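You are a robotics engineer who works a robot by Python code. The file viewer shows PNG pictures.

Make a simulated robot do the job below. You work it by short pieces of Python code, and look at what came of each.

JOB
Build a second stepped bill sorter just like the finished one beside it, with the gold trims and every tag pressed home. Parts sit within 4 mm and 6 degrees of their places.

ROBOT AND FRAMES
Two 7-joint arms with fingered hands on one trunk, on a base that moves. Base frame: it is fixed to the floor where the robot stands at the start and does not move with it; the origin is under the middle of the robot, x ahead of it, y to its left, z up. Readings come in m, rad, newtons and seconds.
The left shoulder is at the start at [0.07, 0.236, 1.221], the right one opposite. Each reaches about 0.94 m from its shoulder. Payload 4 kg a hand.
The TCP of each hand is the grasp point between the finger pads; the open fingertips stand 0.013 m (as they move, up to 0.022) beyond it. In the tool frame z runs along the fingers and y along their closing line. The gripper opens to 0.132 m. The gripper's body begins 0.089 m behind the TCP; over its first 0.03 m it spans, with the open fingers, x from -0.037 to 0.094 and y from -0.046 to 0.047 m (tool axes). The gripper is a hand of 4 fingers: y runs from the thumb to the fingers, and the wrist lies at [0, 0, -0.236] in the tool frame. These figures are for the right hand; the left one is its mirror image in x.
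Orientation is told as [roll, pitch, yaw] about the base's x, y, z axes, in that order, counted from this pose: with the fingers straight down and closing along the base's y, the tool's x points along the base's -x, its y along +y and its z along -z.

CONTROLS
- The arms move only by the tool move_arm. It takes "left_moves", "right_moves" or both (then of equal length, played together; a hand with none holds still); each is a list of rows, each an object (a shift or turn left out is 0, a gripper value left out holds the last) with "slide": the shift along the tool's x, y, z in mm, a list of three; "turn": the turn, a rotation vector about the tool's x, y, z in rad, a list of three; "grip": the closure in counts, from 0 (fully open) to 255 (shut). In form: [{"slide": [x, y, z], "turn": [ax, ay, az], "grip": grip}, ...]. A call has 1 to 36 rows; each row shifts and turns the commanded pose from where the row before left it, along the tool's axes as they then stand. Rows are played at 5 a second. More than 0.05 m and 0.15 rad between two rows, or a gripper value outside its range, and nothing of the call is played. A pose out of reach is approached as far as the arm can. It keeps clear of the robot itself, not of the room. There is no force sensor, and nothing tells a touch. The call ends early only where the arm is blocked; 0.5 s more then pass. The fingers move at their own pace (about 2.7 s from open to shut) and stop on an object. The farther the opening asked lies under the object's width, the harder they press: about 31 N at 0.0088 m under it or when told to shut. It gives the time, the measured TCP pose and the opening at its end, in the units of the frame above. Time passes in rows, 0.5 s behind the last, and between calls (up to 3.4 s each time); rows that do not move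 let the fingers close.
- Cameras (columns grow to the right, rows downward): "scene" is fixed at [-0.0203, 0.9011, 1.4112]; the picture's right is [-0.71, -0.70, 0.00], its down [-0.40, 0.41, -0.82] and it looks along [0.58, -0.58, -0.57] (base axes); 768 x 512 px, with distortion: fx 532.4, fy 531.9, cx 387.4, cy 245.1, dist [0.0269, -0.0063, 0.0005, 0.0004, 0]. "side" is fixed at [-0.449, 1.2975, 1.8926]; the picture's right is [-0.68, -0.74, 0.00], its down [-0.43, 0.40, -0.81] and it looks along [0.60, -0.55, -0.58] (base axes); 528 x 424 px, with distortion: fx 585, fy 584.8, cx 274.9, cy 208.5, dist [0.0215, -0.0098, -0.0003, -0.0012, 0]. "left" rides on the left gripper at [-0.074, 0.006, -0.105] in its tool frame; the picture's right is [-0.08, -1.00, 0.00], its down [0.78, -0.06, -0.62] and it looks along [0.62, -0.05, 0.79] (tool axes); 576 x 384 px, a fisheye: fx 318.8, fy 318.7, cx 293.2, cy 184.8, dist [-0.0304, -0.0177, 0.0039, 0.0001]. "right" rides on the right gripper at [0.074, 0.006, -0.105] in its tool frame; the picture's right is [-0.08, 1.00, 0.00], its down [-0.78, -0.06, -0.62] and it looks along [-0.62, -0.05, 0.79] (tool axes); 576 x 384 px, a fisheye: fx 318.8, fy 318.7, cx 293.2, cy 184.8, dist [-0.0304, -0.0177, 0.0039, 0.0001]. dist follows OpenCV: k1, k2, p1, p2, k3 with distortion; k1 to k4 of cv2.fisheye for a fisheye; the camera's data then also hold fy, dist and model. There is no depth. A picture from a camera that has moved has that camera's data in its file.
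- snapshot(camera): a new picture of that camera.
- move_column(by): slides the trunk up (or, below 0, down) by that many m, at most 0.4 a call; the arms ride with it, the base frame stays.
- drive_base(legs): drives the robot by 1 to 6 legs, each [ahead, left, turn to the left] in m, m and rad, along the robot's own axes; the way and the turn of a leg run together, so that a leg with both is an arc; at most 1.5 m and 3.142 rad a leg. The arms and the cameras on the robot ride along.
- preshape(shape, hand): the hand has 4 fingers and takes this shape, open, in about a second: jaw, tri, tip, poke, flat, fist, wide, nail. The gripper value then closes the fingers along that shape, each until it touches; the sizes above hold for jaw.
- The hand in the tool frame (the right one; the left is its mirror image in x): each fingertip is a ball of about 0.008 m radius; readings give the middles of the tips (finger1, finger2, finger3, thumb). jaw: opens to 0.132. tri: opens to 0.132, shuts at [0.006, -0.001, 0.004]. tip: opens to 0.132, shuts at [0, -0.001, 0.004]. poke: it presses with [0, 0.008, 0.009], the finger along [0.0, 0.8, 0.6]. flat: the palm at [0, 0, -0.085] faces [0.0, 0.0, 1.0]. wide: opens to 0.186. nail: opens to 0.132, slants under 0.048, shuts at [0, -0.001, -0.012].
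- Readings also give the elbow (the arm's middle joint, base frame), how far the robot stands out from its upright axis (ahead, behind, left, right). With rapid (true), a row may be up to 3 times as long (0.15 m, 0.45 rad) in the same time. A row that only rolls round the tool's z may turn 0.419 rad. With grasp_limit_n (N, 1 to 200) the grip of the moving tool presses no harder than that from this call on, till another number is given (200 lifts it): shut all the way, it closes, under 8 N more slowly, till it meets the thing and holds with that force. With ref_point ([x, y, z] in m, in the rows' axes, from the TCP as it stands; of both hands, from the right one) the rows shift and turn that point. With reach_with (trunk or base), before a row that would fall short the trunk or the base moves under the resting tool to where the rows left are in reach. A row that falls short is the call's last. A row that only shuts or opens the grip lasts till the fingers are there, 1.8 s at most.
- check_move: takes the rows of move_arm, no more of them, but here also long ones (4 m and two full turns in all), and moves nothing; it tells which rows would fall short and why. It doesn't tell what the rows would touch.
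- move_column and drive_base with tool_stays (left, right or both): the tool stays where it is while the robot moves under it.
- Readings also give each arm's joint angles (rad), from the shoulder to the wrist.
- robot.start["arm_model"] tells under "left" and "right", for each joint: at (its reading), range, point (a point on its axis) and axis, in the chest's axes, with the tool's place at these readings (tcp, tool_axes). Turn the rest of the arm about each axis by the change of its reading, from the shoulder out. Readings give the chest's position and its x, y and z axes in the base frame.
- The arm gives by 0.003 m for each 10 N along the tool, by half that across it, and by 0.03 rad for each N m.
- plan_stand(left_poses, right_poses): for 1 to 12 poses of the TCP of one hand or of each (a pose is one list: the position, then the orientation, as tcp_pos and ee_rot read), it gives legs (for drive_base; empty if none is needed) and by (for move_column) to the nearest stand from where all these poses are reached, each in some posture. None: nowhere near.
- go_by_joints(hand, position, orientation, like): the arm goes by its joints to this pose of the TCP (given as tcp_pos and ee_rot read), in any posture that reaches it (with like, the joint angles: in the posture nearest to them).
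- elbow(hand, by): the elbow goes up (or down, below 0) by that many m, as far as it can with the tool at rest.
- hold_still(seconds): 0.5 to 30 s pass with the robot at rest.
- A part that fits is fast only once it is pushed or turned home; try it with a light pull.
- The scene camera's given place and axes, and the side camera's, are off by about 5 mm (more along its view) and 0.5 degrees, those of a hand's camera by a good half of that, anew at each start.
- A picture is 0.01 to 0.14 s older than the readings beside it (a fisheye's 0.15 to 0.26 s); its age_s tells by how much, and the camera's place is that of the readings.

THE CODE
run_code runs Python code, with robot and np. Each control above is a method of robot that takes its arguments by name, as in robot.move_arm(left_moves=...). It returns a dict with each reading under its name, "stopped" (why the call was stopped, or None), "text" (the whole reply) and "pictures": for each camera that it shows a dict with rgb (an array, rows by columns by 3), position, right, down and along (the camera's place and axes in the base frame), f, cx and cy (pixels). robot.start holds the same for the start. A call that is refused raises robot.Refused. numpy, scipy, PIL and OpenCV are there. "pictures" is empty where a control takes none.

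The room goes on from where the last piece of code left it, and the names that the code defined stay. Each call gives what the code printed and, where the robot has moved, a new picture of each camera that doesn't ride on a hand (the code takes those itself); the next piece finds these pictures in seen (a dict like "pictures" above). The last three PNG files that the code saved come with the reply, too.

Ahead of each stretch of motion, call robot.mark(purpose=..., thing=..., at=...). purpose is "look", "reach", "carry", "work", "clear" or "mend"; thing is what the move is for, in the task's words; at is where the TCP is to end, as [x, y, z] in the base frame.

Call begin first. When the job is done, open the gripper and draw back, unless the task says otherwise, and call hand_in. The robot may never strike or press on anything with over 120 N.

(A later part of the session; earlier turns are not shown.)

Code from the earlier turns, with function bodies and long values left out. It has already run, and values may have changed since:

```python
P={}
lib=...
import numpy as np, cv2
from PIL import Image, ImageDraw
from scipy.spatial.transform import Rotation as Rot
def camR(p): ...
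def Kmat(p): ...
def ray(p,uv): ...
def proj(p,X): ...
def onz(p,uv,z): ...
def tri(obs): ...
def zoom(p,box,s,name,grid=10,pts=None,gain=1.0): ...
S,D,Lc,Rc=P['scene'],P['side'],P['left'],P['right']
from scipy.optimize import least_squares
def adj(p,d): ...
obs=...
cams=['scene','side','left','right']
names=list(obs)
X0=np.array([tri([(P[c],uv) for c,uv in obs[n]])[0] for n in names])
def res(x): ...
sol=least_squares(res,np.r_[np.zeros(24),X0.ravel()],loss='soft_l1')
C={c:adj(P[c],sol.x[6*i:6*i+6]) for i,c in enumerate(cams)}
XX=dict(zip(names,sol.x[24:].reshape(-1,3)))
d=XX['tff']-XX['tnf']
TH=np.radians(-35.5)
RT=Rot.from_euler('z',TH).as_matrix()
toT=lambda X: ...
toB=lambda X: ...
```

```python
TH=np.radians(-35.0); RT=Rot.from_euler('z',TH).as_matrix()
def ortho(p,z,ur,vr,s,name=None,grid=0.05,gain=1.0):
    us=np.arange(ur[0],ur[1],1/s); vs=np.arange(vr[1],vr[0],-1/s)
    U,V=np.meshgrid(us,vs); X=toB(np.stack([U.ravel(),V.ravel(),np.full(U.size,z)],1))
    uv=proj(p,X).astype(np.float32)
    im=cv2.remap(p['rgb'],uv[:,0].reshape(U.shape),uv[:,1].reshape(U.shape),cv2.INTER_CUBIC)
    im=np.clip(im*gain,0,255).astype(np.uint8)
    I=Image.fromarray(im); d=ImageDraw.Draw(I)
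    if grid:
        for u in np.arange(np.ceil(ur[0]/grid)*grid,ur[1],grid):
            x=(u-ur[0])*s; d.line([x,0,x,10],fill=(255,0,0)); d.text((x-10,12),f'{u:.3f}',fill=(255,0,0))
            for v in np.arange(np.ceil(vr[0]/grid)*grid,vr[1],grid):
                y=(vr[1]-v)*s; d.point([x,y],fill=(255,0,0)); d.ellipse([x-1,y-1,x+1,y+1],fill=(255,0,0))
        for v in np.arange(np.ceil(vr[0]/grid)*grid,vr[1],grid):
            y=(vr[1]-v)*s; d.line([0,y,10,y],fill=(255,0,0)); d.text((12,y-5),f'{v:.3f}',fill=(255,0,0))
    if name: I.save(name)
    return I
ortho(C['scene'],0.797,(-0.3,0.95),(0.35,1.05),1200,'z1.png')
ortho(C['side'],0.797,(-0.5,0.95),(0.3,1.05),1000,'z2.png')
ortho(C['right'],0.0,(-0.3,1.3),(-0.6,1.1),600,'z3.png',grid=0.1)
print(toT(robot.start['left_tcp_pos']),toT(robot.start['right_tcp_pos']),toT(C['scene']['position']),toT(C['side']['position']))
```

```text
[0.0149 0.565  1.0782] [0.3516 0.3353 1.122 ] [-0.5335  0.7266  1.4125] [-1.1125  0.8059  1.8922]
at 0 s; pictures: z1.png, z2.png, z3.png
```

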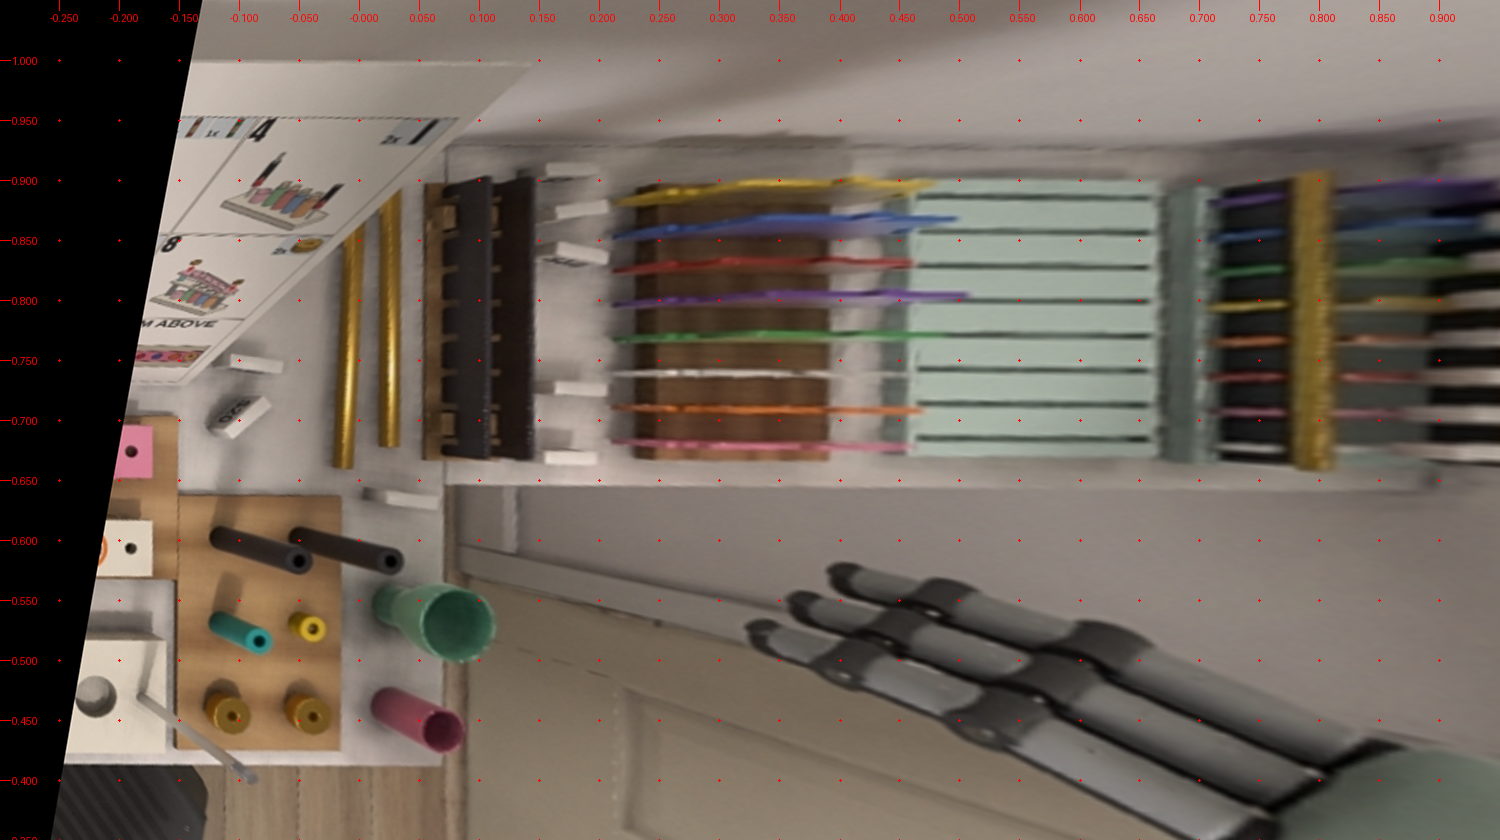

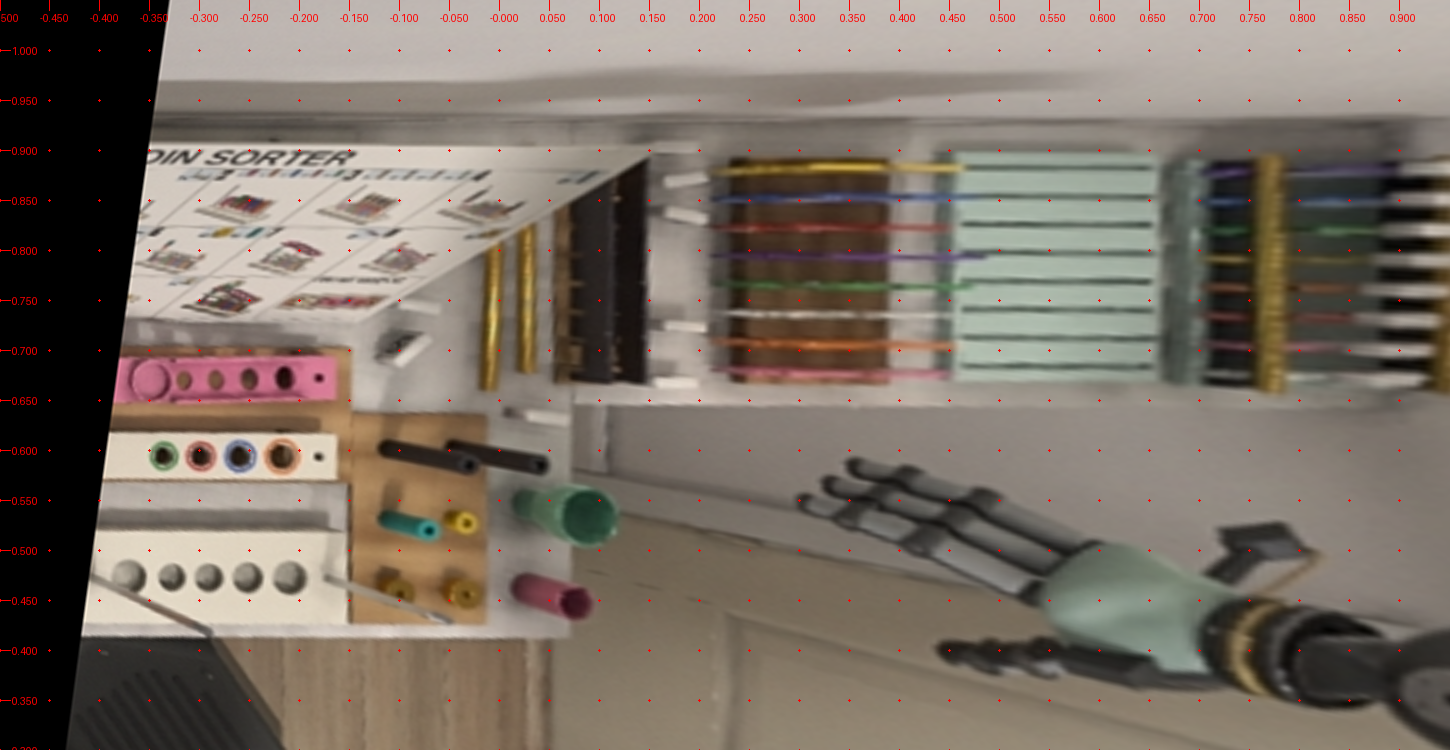

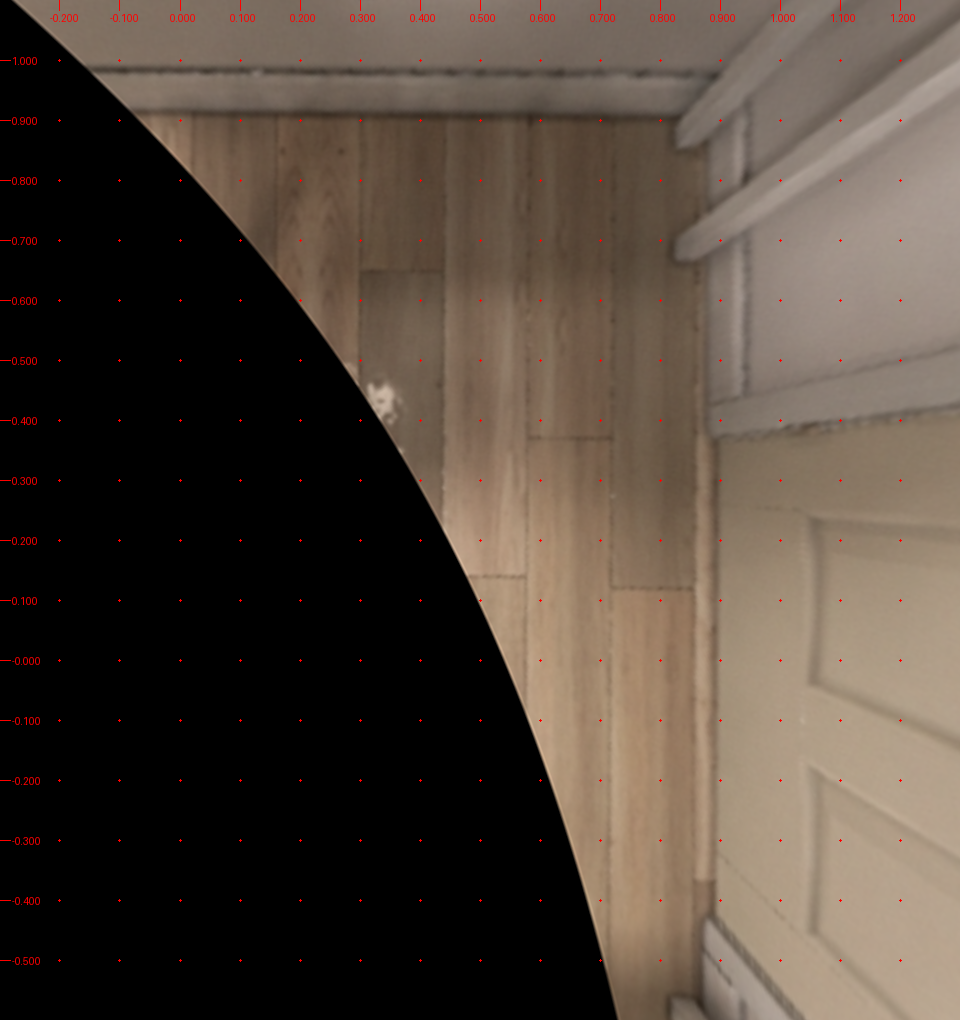

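```python
AM=robot.start['arm_model']
R0=np.array([[-1,0,0],[0,1,0],[0,0,-1.]]).T
def Rof(rpy): return Rot.from_euler('xyz',rpy).as_matrix()@R0
def rpyof(R): return Rot.from_matrix(R@R0.T).as_euler('xyz')
def fk(hand,q):
    m=AM[hand]; R=np.eye(3); t=np.zeros(3); pts=[]; axs=[]
    for i in range(7):
        p=np.array(m['point'][i]); a=np.array(m['axis'][i]); a=a/np.linalg.norm(a)
        pts.append(R@p+t); axs.append(R@a)
        Ri=Rot.from_rotvec(a*(q[i]-m['at'][i])).as_matrix()
        t=t+R@(p-Ri@p); R=R@Ri
    return R@np.array(m['tcp'])+t, R@np.array(m['tool_axes']).T, np.array(pts), np.array(axs)
def ik(hand,p,R,q0,it=150,w=0.05):
    rg=np.array(AM[hand]['range']); q=np.array(q0,float); mid=rg.mean(1); half=(rg[:,1]-rg[:,0])/2
    for k in range(it):
        t,Rr,pts,axs=fk(hand,q)
        e=np.r_[p-t,0.3*Rot.from_matrix(R@Rr.T).as_rotvec()]
        J=np.vstack([np.cross(axs,t-pts).T,0.3*axs.T])
        Jp=J.T@np.linalg.inv(J@J.T+1e-4*np.eye(6))
        g=-((q-mid)/half)**5*(w if k<it-15 else 0)
        dq=Jp@e+(np.eye(7)-Jp@J)@g
        dq*=min(1,0.25/max(abs(dq).max(),1e-9))
        q=np.clip(q+dq,rg[:,0],rg[:,1])
    return q,np.linalg.norm(e),pts
def RTool(yaw,roll=0,pitch=0):  # in table axes, degrees; roll about u, pitch about v applied after yaw
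    return Rot.from_euler('y',pitch,degrees=True).as_matrix()@Rot.from_euler('x',roll,degrees=True).as_matrix()@Rot.from_euler('z',yaw,degrees=True).as_matrix()@R0
def evalstand(u0,v0,hT,zc,poses,hand='left',show=True):
    Rc_=Rot.from_euler('z',hT,degrees=True).as_matrix(); c=np.array([u0,v0,zc])
    for nm,p,yaw in poses:
        q,e,pts=ik(hand,Rc_.T@(np.array(p)-c),Rc_.T@RTool(yaw),AM[hand]['at'])
        if show: print(nm,yaw,np.round(q,2),round(e,4),'elb',np.round(Rc_@pts[3]+c,2))
poses=[('rackF',(0.29,0.68,0.85),0),('rackB',(0.29,0.88,0.87),0),('baseF',(0.53,0.69,0.86),0),('baseB',(0.53,0.886,0.89),0),('baseBup',(0.53,0.886,0.98),0),
('baseB',(0.53,0.886,0.89),180),('comb',(0.08,0.78,0.83),90),('comb',(0.08,0.78,0.83),-90),('combL',(0.445,0.788,0.84),90),('combR',(0.613,0.788,0.84),-90),('combR',(0.613,0.788,0.84),90),('tag',(-0.1,0.70,0.81),40),('tag',(0.01,0.635,0.81),0),('model',(0.62,0.78,1.0),0)]
for st in [(0.33,0.16,35,1.30),(0.38,0.22,55,1.30),(0.42,0.29,75,1.30)]:
    print(st); evalstand(*st,poses)
ortho(C['left'],0.08,(-0.6,0.6),(-0.5,0.7),700,'z1.png',grid=0.1)
ortho(C['side'],0.08,(-0.6,0.6),(-0.5,0.7),700,'z2.png',grid=0.1)
```

```text
(0.33, 0.16, 35, 1.3)
rackF 0 [-0.84  2.4  -0.48  2.24 -0.06 -0.15 -3.  ] 0.0074 elb [0.28 0.71 1.45]
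rackB 0 [-0.97  2.44 -0.54  1.63  0.12  0.39 -2.99] 0.0 elb [0.3  0.71 1.42]
baseF 0 [-1.12  2.51  0.37  1.89 -0.6   0.1  -2.67] 0.0 elb [0.36 0.71 1.4 ]
baseB 0 [-1.15  2.57  0.1   1.3  -0.37  0.6  -2.89] 0.0082 elb [0.37 0.7  1.39]
baseBup 0 [-0.94  2.57  0.07  1.39 -0.5   0.68 -2.95] 0.0035 elb [0.35 0.69 1.45]
baseB 180 [-1.15  2.52  0.21  1.29 -0.5   0.57  0.16] 0.0211 elb [0.36 0.71 1.39]
comb 90 [ 0.2   1.94 -1.41  1.8  -0.36  0.16 -2.18] 0.0 elb [0.05 0.65 1.4 ]
comb -90 [-1.15  2.36 -1.21  1.41  1.44  0.27 -3.  ] 0.466 elb [0.27 0.73 1.38]
combL 90 [-1.09  2.29  0.22  1.74 -0.57  0.17 -1.43] 0.0 elb [0.28 0.73 1.38]
combR -90 [-1.15  2.57 -0.52  1.39  0.74  0.38 -3.  ] 0.399 elb [0.36 0.71 1.39]
combR 90 [-1.15  2.57  0.39  1.38 -0.54  0.41 -1.22] 0.1083 elb [0.38 0.7  1.4 ]
tag 40 [-0.6   1.82 -1.54  1.58  0.59  0.2  -2.92] 0.0 elb [0.08 0.69 1.35]
tag 0 [-1.15  2.08 -1.04  1.97  0.8  -0.11 -3.  ] 0.1827 elb [0.18 0.73 1.35]
model 0 [-1.    2.57  0.52  1.5  -0.89  0.52 -2.89] 0.0044 elb [0.37 0.69 1.44]
(0.38, 0.22, 55, 1.3)
rackF 0 [-1.    2.45  0.04  2.28 -0.4  -0.21 -3.  ] 0.007 elb [0.19 0.73 1.42]
rackB 0 [-1.03  2.57 -0.14  1.7  -0.13  0.35 -3.  ] 0.0483 elb [0.22 0.73 1.42]
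baseF 0 [-1.15  2.57  0.76  1.9  -0.82  0.03 -2.7 ] 0.1269 elb [0.25 0.74 1.4 ]
baseB 0 [-1.15  2.57  0.55  1.34 -0.69  0.47 -3.  ] 0.1421 elb [0.25 0.74 1.4 ]
baseBup 0 [-1.13  2.57  0.61  1.38 -0.87  0.55 -3.  ] 0.1133 elb [0.25 0.74 1.41]
baseB 180 [-1.15  2.57  0.64  1.32 -0.79  0.43  0.02] 0.1386 elb [0.25 0.74 1.4 ]
comb 90 [ 0.    1.76 -0.78  1.86 -0.78 -0.01 -2.33] 0.0 elb [-0.04  0.62  1.35]
comb -90 [-1.15  2.57 -1.16  1.46  1.47  0.25 -3.  ] 0.5037 elb [0.2  0.74 1.4 ]
combL 90 [-1.15  2.57  0.48  1.77 -0.62  0.13 -1.39] 0.0621 elb [0.25 0.74 1.4 ]
combR -90 [-1.15  2.57 -0.15  1.51  0.44  0.44 -3.  ] 0.528 elb [0.23 0.75 1.39]
combR 90 [-1.15  2.57  0.75  1.48 -0.78  0.25 -1.31] 0.2355 elb [0.25 0.74 1.4 ]
tag 40 [-1.03  2.1  -0.97  1.71  0.48  0.15 -3.  ] 0.0015 elb [0.05 0.7  1.37]
tag 0 [-1.15  2.44 -0.93  2.06  0.83 -0.13 -3.  ] 0.2181 elb [0.16 0.74 1.39]
model 0 [-1.15  2.57  1.05  1.49 -1.18  0.35 -2.97] 0.1327 elb [0.26 0.74 1.41]
(0.42, 0.29, 75, 1.3)
rackF 0 [-1.15  2.57  0.46  2.28 -0.64 -0.25 -3.  ] 0.0325 elb [0.11 0.74 1.4 ]
rackB 0 [-1.14  2.57  0.32  1.7  -0.46  0.3  -3.  ] 0.1341 elb [0.11 0.73 1.4 ]
baseF 0 [-1.15  2.57  0.98  2.01 -0.93 -0.07 -2.67] 0.2619 elb [0.12 0.73 1.41]
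baseB 0 [-1.15  2.57  0.83  1.48 -0.83  0.31 -3.  ] 0.2794 elb [0.12 0.73 1.41]
baseBup 0 [-1.15  2.57  0.94  1.47 -1.01  0.41 -3.  ] 0.2426 elb [0.12 0.73 1.41]
baseB 180 [-1.15  2.57  0.92  1.47 -0.93  0.27  0.  ] 0.2711 elb [0.12 0.73 1.41]
comb 90 [-0.99  2.17  0.08  1.91 -0.54  0.03 -2.18] 0.0 elb [-0.02  0.67  1.38]
comb -90 [-1.15  2.57 -1.01  1.42  1.45  0.32 -3.  ] 0.5666 elb [0.08 0.72 1.4 ]
combL 90 [-1.15  2.57  0.8   1.83 -0.81  0.03 -1.44] 0.1929 elb [0.12 0.74 1.41]
combR -90 [-1.15  2.57  0.11  1.61  0.31  0.45 -3.  ] 0.6427 elb [0.1  0.73 1.39]
combR 90 [-1.15  2.57  0.97  1.67 -0.89  0.08 -1.27] 0.3627 elb [0.12 0.73 1.41]
tag 40 [-1.15  2.41 -0.71  1.77  0.43  0.12 -3.  ] 0.0184 elb [0.03 0.7  1.38]
tag 0 [-1.15  2.57 -0.75  2.09  0.69 -0.13 -3.  ] 0.2456 elb [0.08 0.72 1.39]
model 0 [-1.15  2.57  1.22  1.67 -1.18  0.27 -2.86] 0.2785 elb [0.13 0.73 1.42]
at 0 s; pictures: z1.png, z2.png
```

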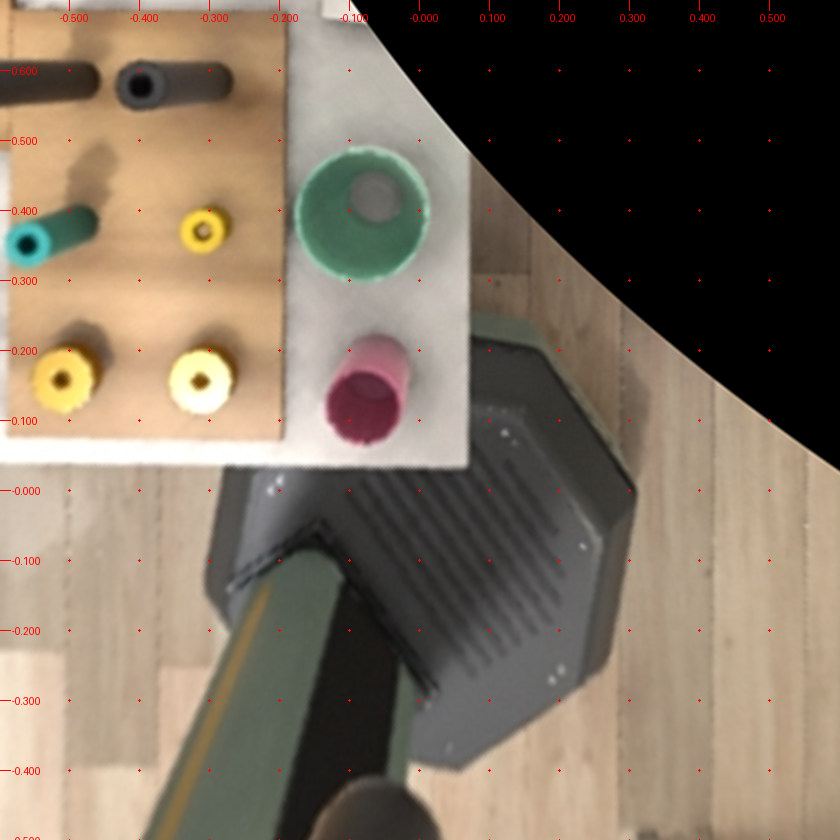

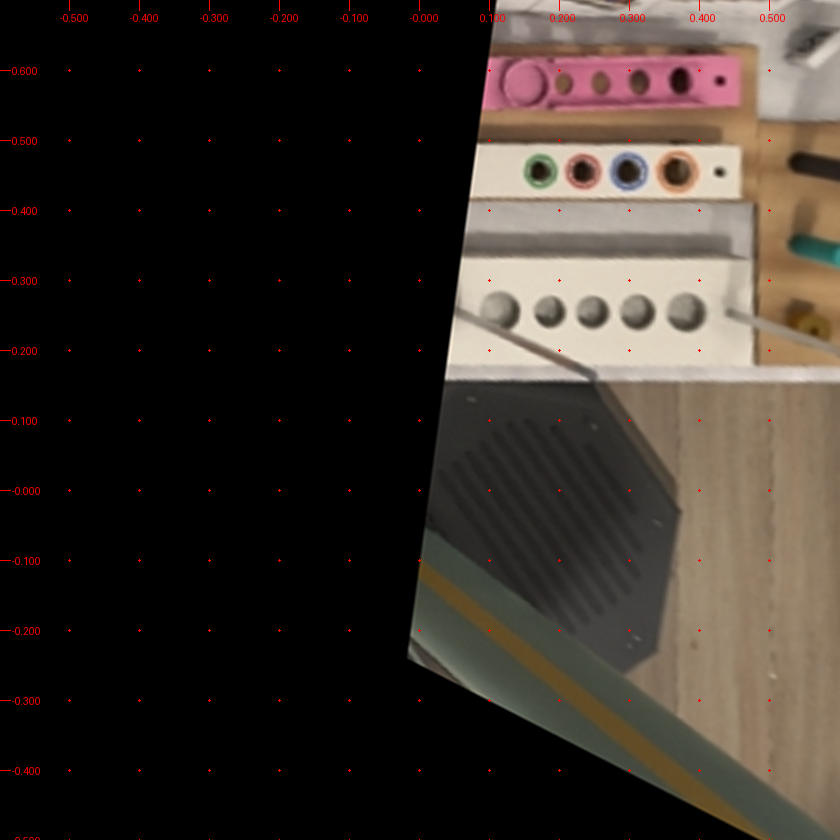

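```python
def skew(a): return np.array([[0,-a[2],a[1]],[a[2],0,-a[0]],[-a[1],a[0],0]])
def fkb(hand,Q):
    m=AM[hand]; N=len(Q); R=np.tile(np.eye(3),(N,1,1)); t=np.zeros((N,3)); pts=[]; axs=[]
    for i in range(7):
        p=np.array(m['point'][i]); a=np.array(m['axis'][i]); a=a/np.linalg.norm(a); K=skew(a)
        pts.append(R@p+t); axs.append(R@a)
        d=Q[:,i]-m['at'][i]
        Ri=np.eye(3)+np.sin(d)[:,None,None]*K+(1-np.cos(d))[:,None,None]*(K@K)
        t=t+np.einsum('nij,nj->ni',R,p-Ri@p); R=R@Ri
    return R@np.array(m['tcp'])+t, R@np.array(m['tool_axes']).T, np.stack(pts,1), np.stack(axs,1)
def ikb(hand,Pp,RR,Q0,it=80,w=0.08):
    rg=np.array(AM[hand]['range']); Q=np.array(Q0,float); mid=rg.mean(1); half=(rg[:,1]-rg[:,0])/2
    for k in range(it):
        t,Rr,pts,axs=fkb(hand,Q)
        e=np.c_[Pp-t,0.3*Rot.from_matrix(RR@Rr.transpose(0,2,1)).as_rotvec()]
        J=np.concatenate([np.cross(axs,t[:,None]-pts),0.3*axs],2).transpose(0,2,1)
        Jp=J.transpose(0,2,1)@np.linalg.inv(J@J.transpose(0,2,1)+1e-4*np.eye(6))
        g=-((Q-mid)/half)**7*(w if k<it-10 else 0)
        dq=np.einsum('nij,nj->ni',Jp,e)+np.einsum('nij,nj->ni',np.eye(7)-Jp@J,g)
        dq*=np.minimum(1,0.3/np.maximum(abs(dq).max(1),1e-9))[:,None]
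        Q=np.clip(Q+dq,rg[:,0],rg[:,1])
    marg=np.minimum(Q-rg[:,0],rg[:,1]-Q).min(1)
    return Q,np.linalg.norm(e,axis=1),pts,marg
rng=np.random.default_rng(0)
def evalstand(u0,v0,hT,zc,poses,hand,seeds=None,show=True,ns=12):
    Rc_=Rot.from_euler('z',hT,degrees=True).as_matrix(); c=np.array([u0,v0,zc]); rg=np.array(AM[hand]['range'])
    if seeds is None: seeds=rng.uniform(rg[:,0],rg[:,1],(ns,7))*0.8
    ns=len(seeds)
    Pp=np.repeat([Rc_.T@(np.array(p)-c) for n,p,y in poses],ns,0); RR=np.repeat([Rc_.T@RTool(y) for n,p,y in poses],ns,0)
    Q,e,pts,marg=ikb(hand,Pp,RR,np.tile(seeds,(len(poses),1)))
    out=[]
    for i,(n,p,y) in enumerate(poses):
        sl=slice(i*ns,(i+1)*ns); sc=np.where(e[sl]<1e-3,marg[sl],-e[sl]); j=i*ns+np.argmax(sc); out.append(sc.max())
        if show: print(f'{n:8s}',y,np.round(Q[j],2),'m',round(sc.max(),2),'elb',np.round(Rc_@pts[j,3]+c,2))
    return np.array(out)
for st,h in [((0.40,0.27,75,1.30),'left'),((0.35,0.2,55,1.30),'left'),((0.12,0.17,105,1.30),'right'),((0.25,0.25,90,1.3),'right'),((0.25,0.25,90,1.3),'left')]:
    print(st,h); evalstand(*st,poses,h,ns=24)
```

```text
(0.4, 0.27, 75, 1.3) left
rackF    0 [-0.19 -0.   -0.06  2.22 -0.02 -2.01  0.34] m -0.01 elb [0.19 0.36 0.95]
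rackB    0 [ 1.53  0.69 -1.89  1.48 -1.23  0.    2.63] m 0.24 elb [0.08 0.72 1.28]
baseF    0 [ 1.72  0.02 -2.18  1.71 -0.95  0.07 -2.78] m 0.22 elb [0.3  0.72 1.34]
baseB    0 [ 0.66 -0.21 -0.3   1.18  0.1  -1.87  0.53] m 0.14 elb [0.33 0.6  1.05]
baseBup  0 [ 1.7   0.04 -1.9   0.99 -1.37  0.29  2.79] m 0.1 elb [0.3  0.73 1.34]
baseB    180 [ 1.6  -0.01 -2.08  0.93 -1.17  0.32 -0.31] m 0.3 elb [0.31 0.72 1.3 ]
comb     90 [ 1.27  1.3  -1.73  1.8  -1.15 -0.17 -2.41] m 0.31 elb [-0.09  0.59  1.26]
comb     -90 [ 1.44  1.29 -1.94  1.81 -1.1  -0.15  0.76] m 0.37 elb [-0.09  0.6   1.27]
combL    90 [ 1.58  0.31 -2.08  1.58 -1.06  0.01 -1.61] m 0.4 elb [0.2  0.74 1.29]
combR    -90 [ 1.44 -0.17 -1.92  0.92 -1.23  0.09  1.39] m 0.24 elb [0.36 0.69 1.25]
combR    90 [ 1.43 -0.17 -1.91  0.92 -1.23  0.08 -1.75] m 0.23 elb [0.36 0.69 1.24]
tag      40 [ 1.26  1.67 -1.9   1.71 -0.93 -0.05  2.55] m 0.45 elb [-0.15  0.48  1.29]
tag      0 [ 1.18  1.68 -1.9   2.11 -0.91 -0.3   2.15] m 0.41 elb [-0.15  0.47  1.3 ]
model    0 [ 2.04 -0.22 -2.31  1.32 -0.82  0.64 -2.83] m 0.17 elb [0.37 0.67 1.43]
(0.35, 0.2, 55, 1.3) left
rackF    0 [ 1.8  -0.4   2.39  2.18  0.84 -0.21 -2.57] m 0.0 elb [0.48 0.59 1.35]
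rackB    0 [ 1.57 -0.18  1.96  1.46  1.18  0.04 -2.25] m 0.22 elb [0.42 0.65 1.29]
baseF    0 [ 0.24  0.   -0.29  1.78  0.17 -2.01  0.74] m -0.0 elb [0.27 0.48 0.97]
baseB    0 [ 0.69  0.03 -0.05  1.16  0.2  -1.86  0.44] m 0.14 elb [0.33 0.6  1.05]
baseBup  0 [ 1.7   0.39 -1.94  0.96 -1.38  0.29  2.76] m 0.09 elb [0.3  0.72 1.33]
baseB    180 [ 1.62  0.34 -2.15  0.93 -1.13  0.37 -0.29] m 0.34 elb [0.32 0.72 1.3 ]
comb     90 [-0.14  1.66 -0.5   1.81 -0.93 -0.05 -2.33] m 0.54 elb [-0.07  0.61  1.31]
comb     -90 [-0.52  1.82 -0.29  1.83 -0.73  0.02  0.91] m 0.63 elb [-0.04  0.63  1.35]
combL    90 [ 1.59  0.67 -2.09  1.57 -1.06  0.02 -1.63] m 0.41 elb [0.2  0.74 1.29]
combR    -90 [ 1.46  0.19 -1.95  0.94 -1.19  0.14  1.41] m 0.28 elb [0.37 0.69 1.25]
combR    90 [ 1.53  0.16 -2.11  0.99 -1.08  0.25 -1.63] m 0.38 elb [0.37 0.69 1.27]
tag      40 [ 1.22  1.94 -2.02  1.7  -0.78  0.03  2.63] m 0.37 elb [-0.13  0.5   1.32]
tag      0 [ 1.23  1.95 -2.06  2.09 -0.78 -0.25  2.18] m 0.42 elb [-0.13  0.49  1.32]
model    0 [ 1.68  0.25 -1.76  1.1  -1.47  0.17  3.  ] m -0.01 elb [0.35 0.7  1.33]
(0.12, 0.17, 105, 1.3) right
rackF    0 [ 1.39  0.97 -1.78  1.89 -1.26 -0.21  2.73] m 0.21 elb [0.54 0.58 1.25]
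rackB    0 [ 1.48  0.57 -1.84  0.92 -1.27  0.13  2.21] m 0.2 elb [0.41 0.63 1.26]
baseF    0 [-0.83  1.99  0.08  1.77 -0.75  0.13  2.29] m 0.32 elb [0.6  0.5  1.37]
baseB    0 [ 0.83  0.44  0.14  0.77  1.04 -1.77 -1.19] m 0.23 elb [0.41 0.58 1.11]
baseBup  0 [ 1.74  0.83 -2.12  0.73 -1.37  0.38  1.74] m 0.09 elb [0.5  0.6  1.33]
baseB    180 [1.57 0.38 2.16 0.68 1.17 0.45 0.68] m 0.3 elb [0.4  0.64 1.28]
comb     90 [ 1.45  0.26 -1.92  1.13 -1.18  0.05  1.17] m 0.28 elb [0.3  0.64 1.25]
comb     -90 [ 1.47  0.25 -1.97  1.14 -1.15  0.08 -1.95] m 0.31 elb [0.3  0.64 1.26]
combL    90 [ 1.61 -0.04  2.15  1.42  1.01  0.13  2.  ] m 0.36 elb [0.25 0.64 1.3 ]
combR    -90 [ 1.44  0.35  1.95  1.    1.22  0.07 -1.13] m 0.24 elb [0.39 0.64 1.25]
combR    90 [1.56 0.4  2.15 1.07 1.05 0.25 1.86] m 0.42 elb [0.4  0.64 1.28]
tag      40 [ 1.28 -0.26 -1.73  0.59 -1.3  -0.09  1.99] m 0.14 elb [0.14 0.57 1.2 ]
tag      0 [ 0.2  -0.16 -0.4   1.62 -0.23 -1.87  0.9 ] m 0.13 elb [0.24 0.37 0.97]
model    0 [-0.69  2.1   0.1   1.35 -1.    0.53  1.99] m 0.46 elb [0.58 0.51 1.42]
(0.25, 0.25, 90, 1.3) right
rackF    0 [ 1.83  0.06 -2.38  1.85 -0.75  0.06 -3.  ] m 0.0 elb [0.49 0.66 1.37]
rackB    0 [ 0.64 -0.21 -0.26  1.15 -0.04 -1.82  0.36] m 0.19 elb [0.41 0.54 1.05]
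baseF    0 [ 1.45  0.95 -1.84  1.94 -1.26 -0.2   2.55] m 0.21 elb [0.75 0.54 1.26]
baseB    0 [ 1.55  0.51 -1.91  1.08 -1.26  0.15  2.16] m 0.21 elb [0.63 0.63 1.28]
baseBup  0 [ 1.79  0.52 -2.05  1.2  -1.29  0.31  2.24] m 0.17 elb [0.64 0.63 1.35]
baseB    180 [ 1.61  0.5  -2.04  1.11 -1.18  0.23 -0.92] m 0.28 elb [0.63 0.64 1.3 ]
comb     90 [ 0.6  -0.4  -0.54  0.92 -0.21 -1.67 -0.67] m -0.04 elb [0.34 0.52 1.06]
comb     -90 [ 0.6  -0.4  -0.56  0.93 -0.12 -1.67  2.39] m -0.04 elb [0.34 0.52 1.06]
combL    90 [ 1.53  0.54 -2.    1.54 -1.13 -0.02  1.  ] m 0.34 elb [0.64 0.63 1.28]
combR    -90 [ 1.54  0.86 -2.    1.48 -1.11  0.02 -2.51] m 0.35 elb [0.73 0.56 1.28]
combR    90 [ 1.56  0.85 -2.05  1.49 -1.09  0.03  0.64] m 0.38 elb [0.73 0.57 1.28]
tag      40 [ 0.71 -0.4  -0.7   0.5  -0.24 -1.5   0.53] m -0.31 elb [0.33 0.54 1.08]
tag      0 [ 0.34 -0.4  -0.92  1.15  0.06 -1.72  0.93] m -0.05 elb [0.33 0.44 1.01]
model    0 [-0.91  2.37  0.56  1.74 -1.    0.37  2.41] m 0.2 elb [0.72 0.54 1.44]
(0.25, 0.25, 90, 1.3) left
rackF    0 [ 1.8  -0.13 -2.32  1.7  -0.77  0.14 -2.92] m 0.08 elb [0.08 0.65 1.36]
rackB    0 [ 1.   -0.27 -0.22  0.53 -1.18 -1.52  1.53] m 0.13 elb [0.12 0.61 1.15]
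baseF    0 [ 0.52 -0.4  -0.77  0.98 -0.01 -1.75  0.95] m -0.16 elb [0.17 0.49 1.04]
baseB    0 [ 1.47 -0.4  -2.57  0.11 -0.03  1.23 -2.46] m -0.24 elb [0.16 0.64 1.28]
baseBup  0 [ 1.61 -0.4  -2.57  0.14 -0.02  1.34 -2.44] m -0.2 elb [0.17 0.63 1.33]
baseB    180 [ 1.41 -0.4  -2.57  0.03 -0.04  1.27  0.67] m -0.24 elb [0.16 0.63 1.27]
comb     90 [ 1.56  0.48 -2.08  1.56 -1.05  0.   -2.06] m 0.41 elb [-0.12  0.64  1.28]
comb     -90 [ 1.45  0.52 -1.91  1.53 -1.17 -0.08  1.01] m 0.29 elb [-0.13  0.63  1.26]
combL    90 [ 0.66 -0.4  -0.54  0.83 -0.1  -1.64  2.4 ] m -0.09 elb [0.17 0.53 1.07]
combR    -90 [ 1.47 -0.4  -2.57  0.39 -0.03  0.98  2.41] m -0.36 elb [0.17 0.62 1.21]
combR    90 [ 1.33 -0.4  -2.57  0.07 -0.08  1.14 -0.78] m -0.3 elb [0.17 0.63 1.24]
tag      40 [ 0.95  1.04 -1.3   1.73 -1.34 -0.33  2.87] m 0.13 elb [-0.27  0.49  1.19]
tag      0 [ 1.17  0.92 -1.69  2.02 -1.27 -0.4   2.63] m 0.2 elb [-0.24  0.53  1.21]
model    0 [ 1.76 -0.4  -2.57  0.36 -0.2   1.24 -2.43] m -0.32 elb [0.17 0.63 1.34]
at 0 s; pictures: none, as the robot has not moved
```

```python
poses=[('rackF',(0.29,0.68,0.85),180),('rackFup',(0.29,0.68,0.95),180),('rackB',(0.29,0.88,0.87),180),('baseF',(0.53,0.69,0.86),180),('baseB',(0.53,0.886,0.89),180),('baseBup',(0.53,0.886,0.96),180),
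('comb',(0.08,0.78,0.83),90),('comb',(0.11,0.78,0.83),270),('combL',(0.445,0.788,0.84),90),('combR',(0.613,0.788,0.84),270),('combRup',(0.613,0.788,0.94),270),('tag',(-0.1,0.70,0.81),220),('tag',(0.01,0.635,0.81),180),('tag',(0.14,0.67,0.81),180),('tag',(0.14,0.9,0.81),90)]
seeds=np.array([[1.5,0.6,-2,1.5,-1.1,0.1,-0.3],[1.3,1.4,-1.9,1.8,-1.0,0,-0.5],[1.8,0.2,-2.1,1.3,-1.0,0.3,0.5]])
for zc in (1.22,1.32):
    print(zc); evalstand(0.384,0.182,65,zc,poses,'left',seeds=seeds)
def poseB(p,R): return list(toB(p))+list(rpyof(RT@R))
r=robot.plan_stand(left_poses=[poseB(p,RTool(y)) for n,p,y in poses[:12]])
print(r)
```

```text
1.22
rackF    180 [ 1.78  1.05 -2.04  2.15 -1.27 -0.06 -0.07] m 0.19 elb [0.02 0.64 1.25]
rackFup  180 [ 2.16  1.03 -2.15  2.23 -1.35  0.19 -0.  ] m 0.12 elb [0.02 0.62 1.32]
rackB    180 [ 1.77  0.79 -2.06  1.32 -1.26  0.22 -0.6 ] m 0.2 elb [0.11 0.67 1.26]
baseF    180 [ 1.78  0.33 -2.02  1.67 -1.17  0.16  0.19] m 0.3 elb [0.27 0.68 1.28]
baseB    180 [ 1.69  0.05 -2.22  0.63 -1.26  0.59 -0.51] m 0.2 elb [0.35 0.65 1.24]
baseBup  180 [ 1.84  0.05 -2.31  0.69 -1.29  0.73 -0.49] m 0.18 elb [0.35 0.65 1.29]
comb     90 [ 1.68  1.43 -1.95  1.71 -1.31 -0.02 -2.43] m 0.16 elb [-0.07  0.56  1.22]
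comb     270 [ 1.65  1.38 -1.91  1.74 -1.31 -0.03  0.79] m 0.16 elb [-0.06  0.57  1.22]
combL    90 [ 1.72  0.52 -2.05  1.5  -1.18  0.16 -1.72] m 0.29 elb [0.2  0.69 1.26]
combR    270 [ 1.62 -0.   -2.04  0.86 -1.24  0.35  1.35] m 0.23 elb [0.37 0.64 1.23]
combRup  270 [ 1.86  0.   -2.14  0.99 -1.25  0.55  1.43] m 0.22 elb [0.37 0.64 1.3 ]
tag      220 [ 1.1   1.81 -1.56  1.65 -1.12  0.07 -0.57] m 0.35 elb [-0.13  0.45  1.24]
tag      180 [ 1.09  1.86 -1.57  2.1  -1.1  -0.11 -0.92] m 0.36 elb [-0.13  0.43  1.25]
tag      180 [ 1.52  1.51 -1.87  2.14 -1.27 -0.19 -0.53] m 0.19 elb [-0.09  0.53  1.21]
tag      90 [ 1.64  0.99 -2.07  1.16 -1.18  0.21 -2.5 ] m 0.29 elb [0.04 0.65 1.22]
1.32
rackF    180 [ 1.42  1.01 -1.92  1.98 -1.16 -0.26 -0.21] m 0.31 elb [0.04 0.65 1.28]
rackFup  180 [ 1.78  1.05 -2.04  2.15 -1.27 -0.06 -0.07] m 0.19 elb [0.02 0.64 1.35]
rackB    180 [ 1.5   0.75 -1.95  1.18 -1.16  0.11 -0.67] m 0.31 elb [0.12 0.68 1.29]
baseF    180 [ 1.52  0.31 -1.98  1.51 -1.14 -0.02  0.07] m 0.32 elb [0.27 0.68 1.29]
baseB    180 [ 1.49 -0.04 -2.36  0.42 -1.1   0.66 -0.48] m 0.21 elb [0.38 0.64 1.27]
baseBup  180 [ 1.63  0.04 -2.21  0.57 -1.24  0.56 -0.53] m 0.22 elb [0.36 0.65 1.32]
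comb     90 [ 1.36  1.33 -1.91  1.57 -1.04 -0.05 -2.47] m 0.43 elb [-0.05  0.58  1.29]
comb     270 [ 1.3   1.29 -1.81  1.59 -1.07 -0.08  0.73] m 0.39 elb [-0.04  0.59  1.28]
combL    90 [ 1.48  0.48 -1.99  1.33 -1.1   0.03 -1.83] m 0.36 elb [0.21 0.69 1.28]
combR    270 [ 1.38 -0.12 -2.01  0.51 -1.19  0.26  1.16] m 0.27 elb [0.41 0.61 1.24]
combRup  270 [ 1.62 -0.   -2.04  0.86 -1.24  0.35  1.35] m 0.23 elb [0.37 0.64 1.33]
tag      220 [ 0.96  1.64 -1.73  1.51 -0.81  0.09 -0.54] m 0.66 elb [-0.11  0.49  1.31]
tag      180 [ 1.14  1.69 -1.91  1.92 -0.82 -0.19 -0.98] m 0.59 elb [-0.12  0.48  1.32]
tag      180 [ 1.18  1.39 -1.83  1.95 -0.99 -0.29 -0.65] m 0.48 elb [-0.07  0.56  1.28]
tag      90 [ 1.4   0.89 -2.05  0.98 -0.99  0.24 -2.52] m 0.48 elb [0.07 0.66 1.27]
{'stopped': None, 'text': 'legs: [[0.375, -0.075, 0.0]]\nby: 0.0', 'legs': [[0.375, -0.075, 0.0]], 'by': 0.0, 'pictures': {}}
at 0 s; pictures: scene, side
```

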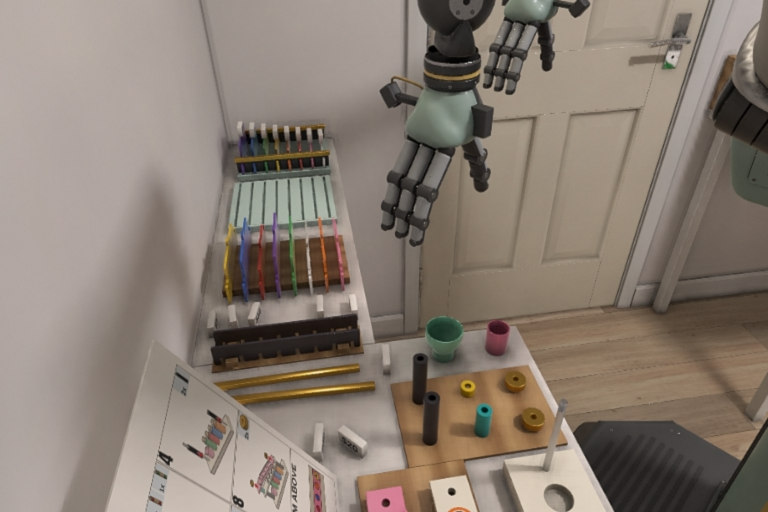

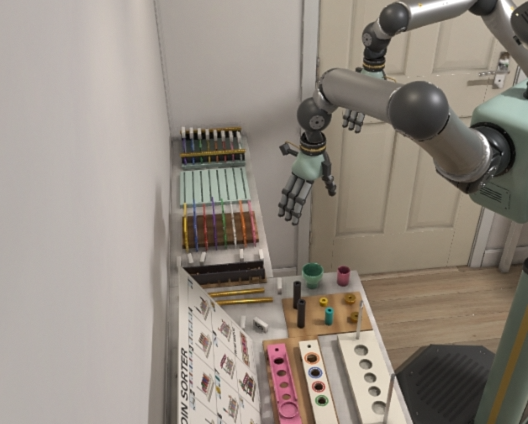

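```python
import pickle
LOG=[]  # all pictures with readings
ST=dict(robot.start)
def upd(r):
    global ST
    for k,v in r.items():
        if k not in('pictures','text'): ST[k]=v
    if r.get('stopped'): print('STOPPED',r['stopped'])
    return r
def pose(h): return toT(ST[h+'_tcp_pos']), RT.T@Rof(ST[h+'_ee_rot'])
def snap(c,tag=''):
    r=robot.snapshot(camera=c); p=dict(r['pictures'][c]); p['cam']=c; p['tag']=tag; p['st']={k:v for k,v in ST.items() if k not in('pictures','arm_model','text')}
    p['id']=len(LOG); LOG.append(p); Image.fromarray(p['rgb']).save(f"/tmp/p{p['id']:03d}_{c}.png"); return p
def show(h):
    p,R=pose(h); print(h,'T',np.round(p,4),'rpyT',np.round(np.degrees(rpyof(R)),2),'gap',ST[h+'_finger_gap'],'q',ST[h+'_joint angles'],'elb',np.round(toT(ST[h+'_elbow']),2))
for c in cams:
    p=dict(P[c]); p['cam']=c; p['tag']='start'; p['st']={k:v for k,v in ST.items() if k not in('pictures','arm_model','text')}; p['id']=len(LOG); LOG.append(p)
robot.mark(purpose='reach',thing='the dividers of the bill sorter',at=list(toB([0.13,0.70,1.078])))
r=upd(robot.drive_base(legs=[[0.419,-0.177,0.5236]]))
print(r['text'])
show('left');show('right')
a=snap('left','stand');b=snap('right','stand');s=snap('scene','stand');d=snap('side','stand')
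print(robot.snapshot(camera='left')['text'])
zoom(a,(0,0,576,384),2,'z1.png',grid=50);zoom(b,(0,0,576,384),2,'z2.png',grid=50)
```

```text
time: 3.3
left_tcp_pos: [0.5143, 0.4938, 1.0785]
left_ee_rot: [-0.001, 0.002, 0.518]
left_finger_gap: 0.1318
left_shape: jaw
left_fingertips: [[-0.0238, 0.0744, 0.0047], [0.0, 0.0736, 0.0052], [0.0232, 0.0738, 0.0053], [0.0005, -0.0761, 0.0043]]
left_joint angles: [0.241, 2.286, -0.161, 2.229, -1.199, 0.614, -2.512]
left_elbow: [0.2388, 0.3919, 1.4448]
right_tcp_pos: [0.8275, 0.2324, 1.1212]
right_ee_rot: [-0.002, 0.003, 0.516]
right_finger_gap: 0.132
right_shape: jaw
right_fingertips: [[0.0223, 0.0745, 0.0045], [-0.0005, 0.0735, 0.0056], [-0.0226, 0.0737, 0.0052], [0.0001, -0.0758, 0.0045]]
right_joint angles: [2.278, -0.037, -1.834, 1.461, -1.37, 0.733, 1.477]
right_elbow: [0.8352, -0.0668, 1.4392]
trunk travel left (down, up): [-0.7, 0.24]
robot x, y, heading: [0.4428, -0.0656, 0.517]
stands out: [0.528, 0.288, 0.586, 0.294]
chest position: [0.4481, -0.064, 1.2204]
chest axes: [[0.8695, 0.494, -0.0032], [-0.494, 0.8695, -0.0016], [0.002, 0.003, 1.0]]
left T [0.1381 0.6995 1.0785] rpyT [-0.06  0.11 64.68] gap 0.1318 q [0.241, 2.286, -0.161, 2.229, -1.199, 0.614, -2.512] elb [-0.03  0.46  1.44]
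right T [0.5445 0.665  1.1212] rpyT [-0.11  0.17 64.56] gap 0.132 q [2.278, -0.037, -1.834, 1.461, -1.37, 0.733, 1.477] elb [0.72 0.42 1.44]
taken
at 3 s; pictures: scene, side, p007_side.png, z1.png, z2.png
```

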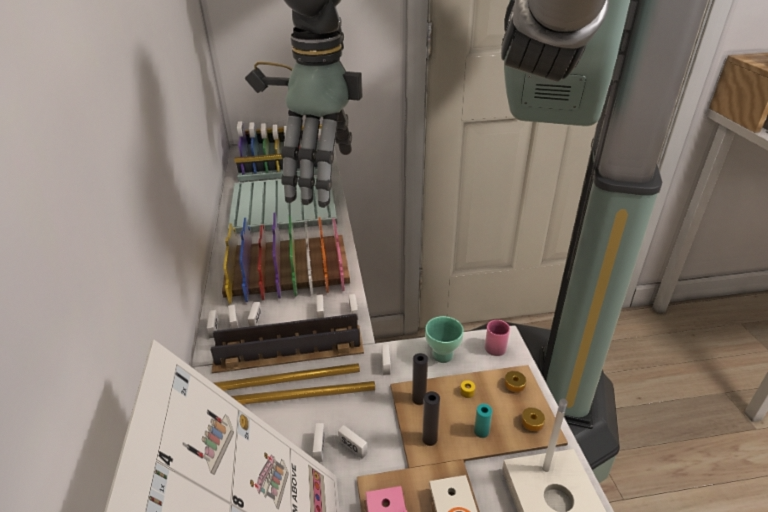

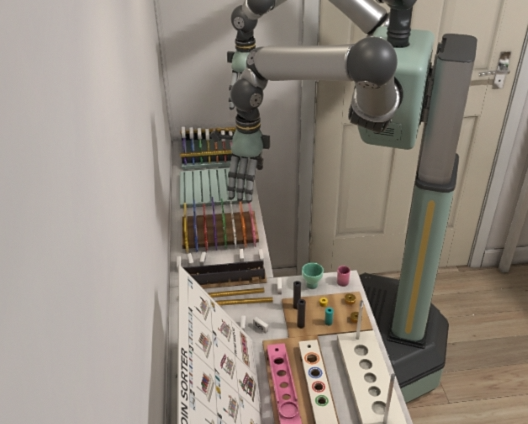

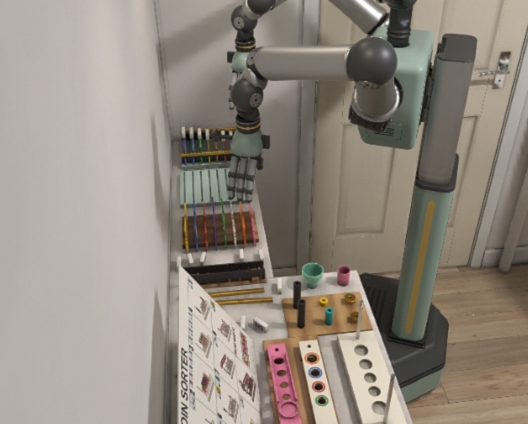

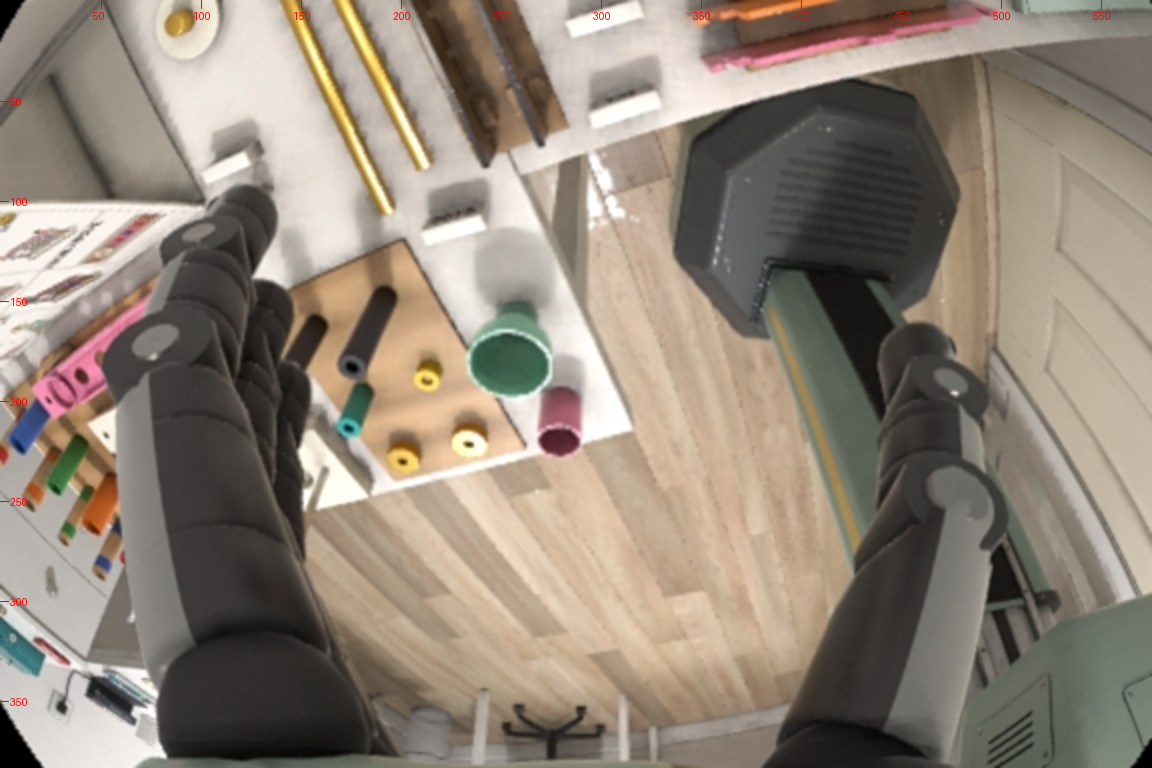

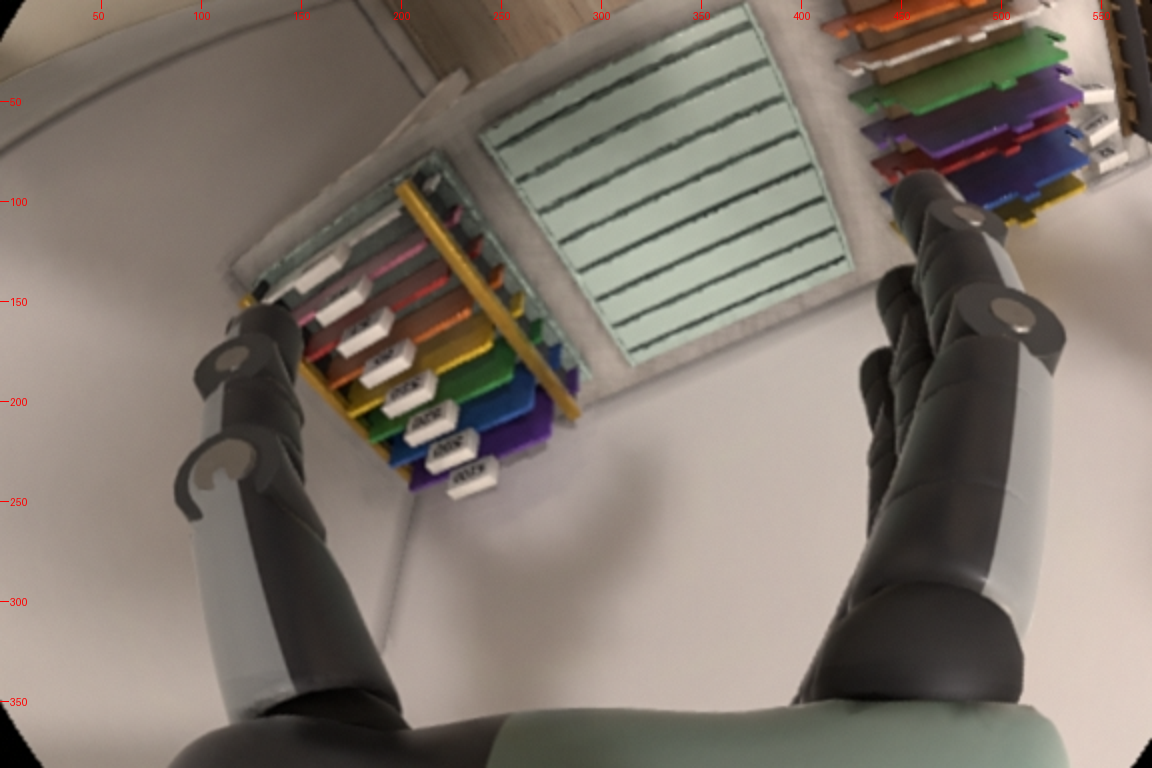

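```python
def snap(c,tag=''):
    r=robot.snapshot(camera=c); p=dict(r['pictures'][c]); p['cam']=c; p['tag']=tag; p['st']={k:v for k,v in ST.items() if k not in('pictures','arm_model','text')}
    p['id']=len(LOG); LOG.append(p); return p
def zr(p,box,s,name,gain=1.0):
    x0,y0,x1,y1=box
    Image.fromarray(np.clip(p['rgb']*gain,0,255).astype(np.uint8)).crop(box).resize(((x1-x0)*s,(y1-y0)*s),Image.LANCZOS).rotate(180).save(name)
zr(b,(110,65,300,260),7,'z1.png',1.2)
zr(b,(400,0,576,125),8,'z2.png',1.2)
zoom(a,(70,0,340,130),5,'z3.png')
```

```text
at 3 s; pictures: z1.png, z2.png, z3.png
```

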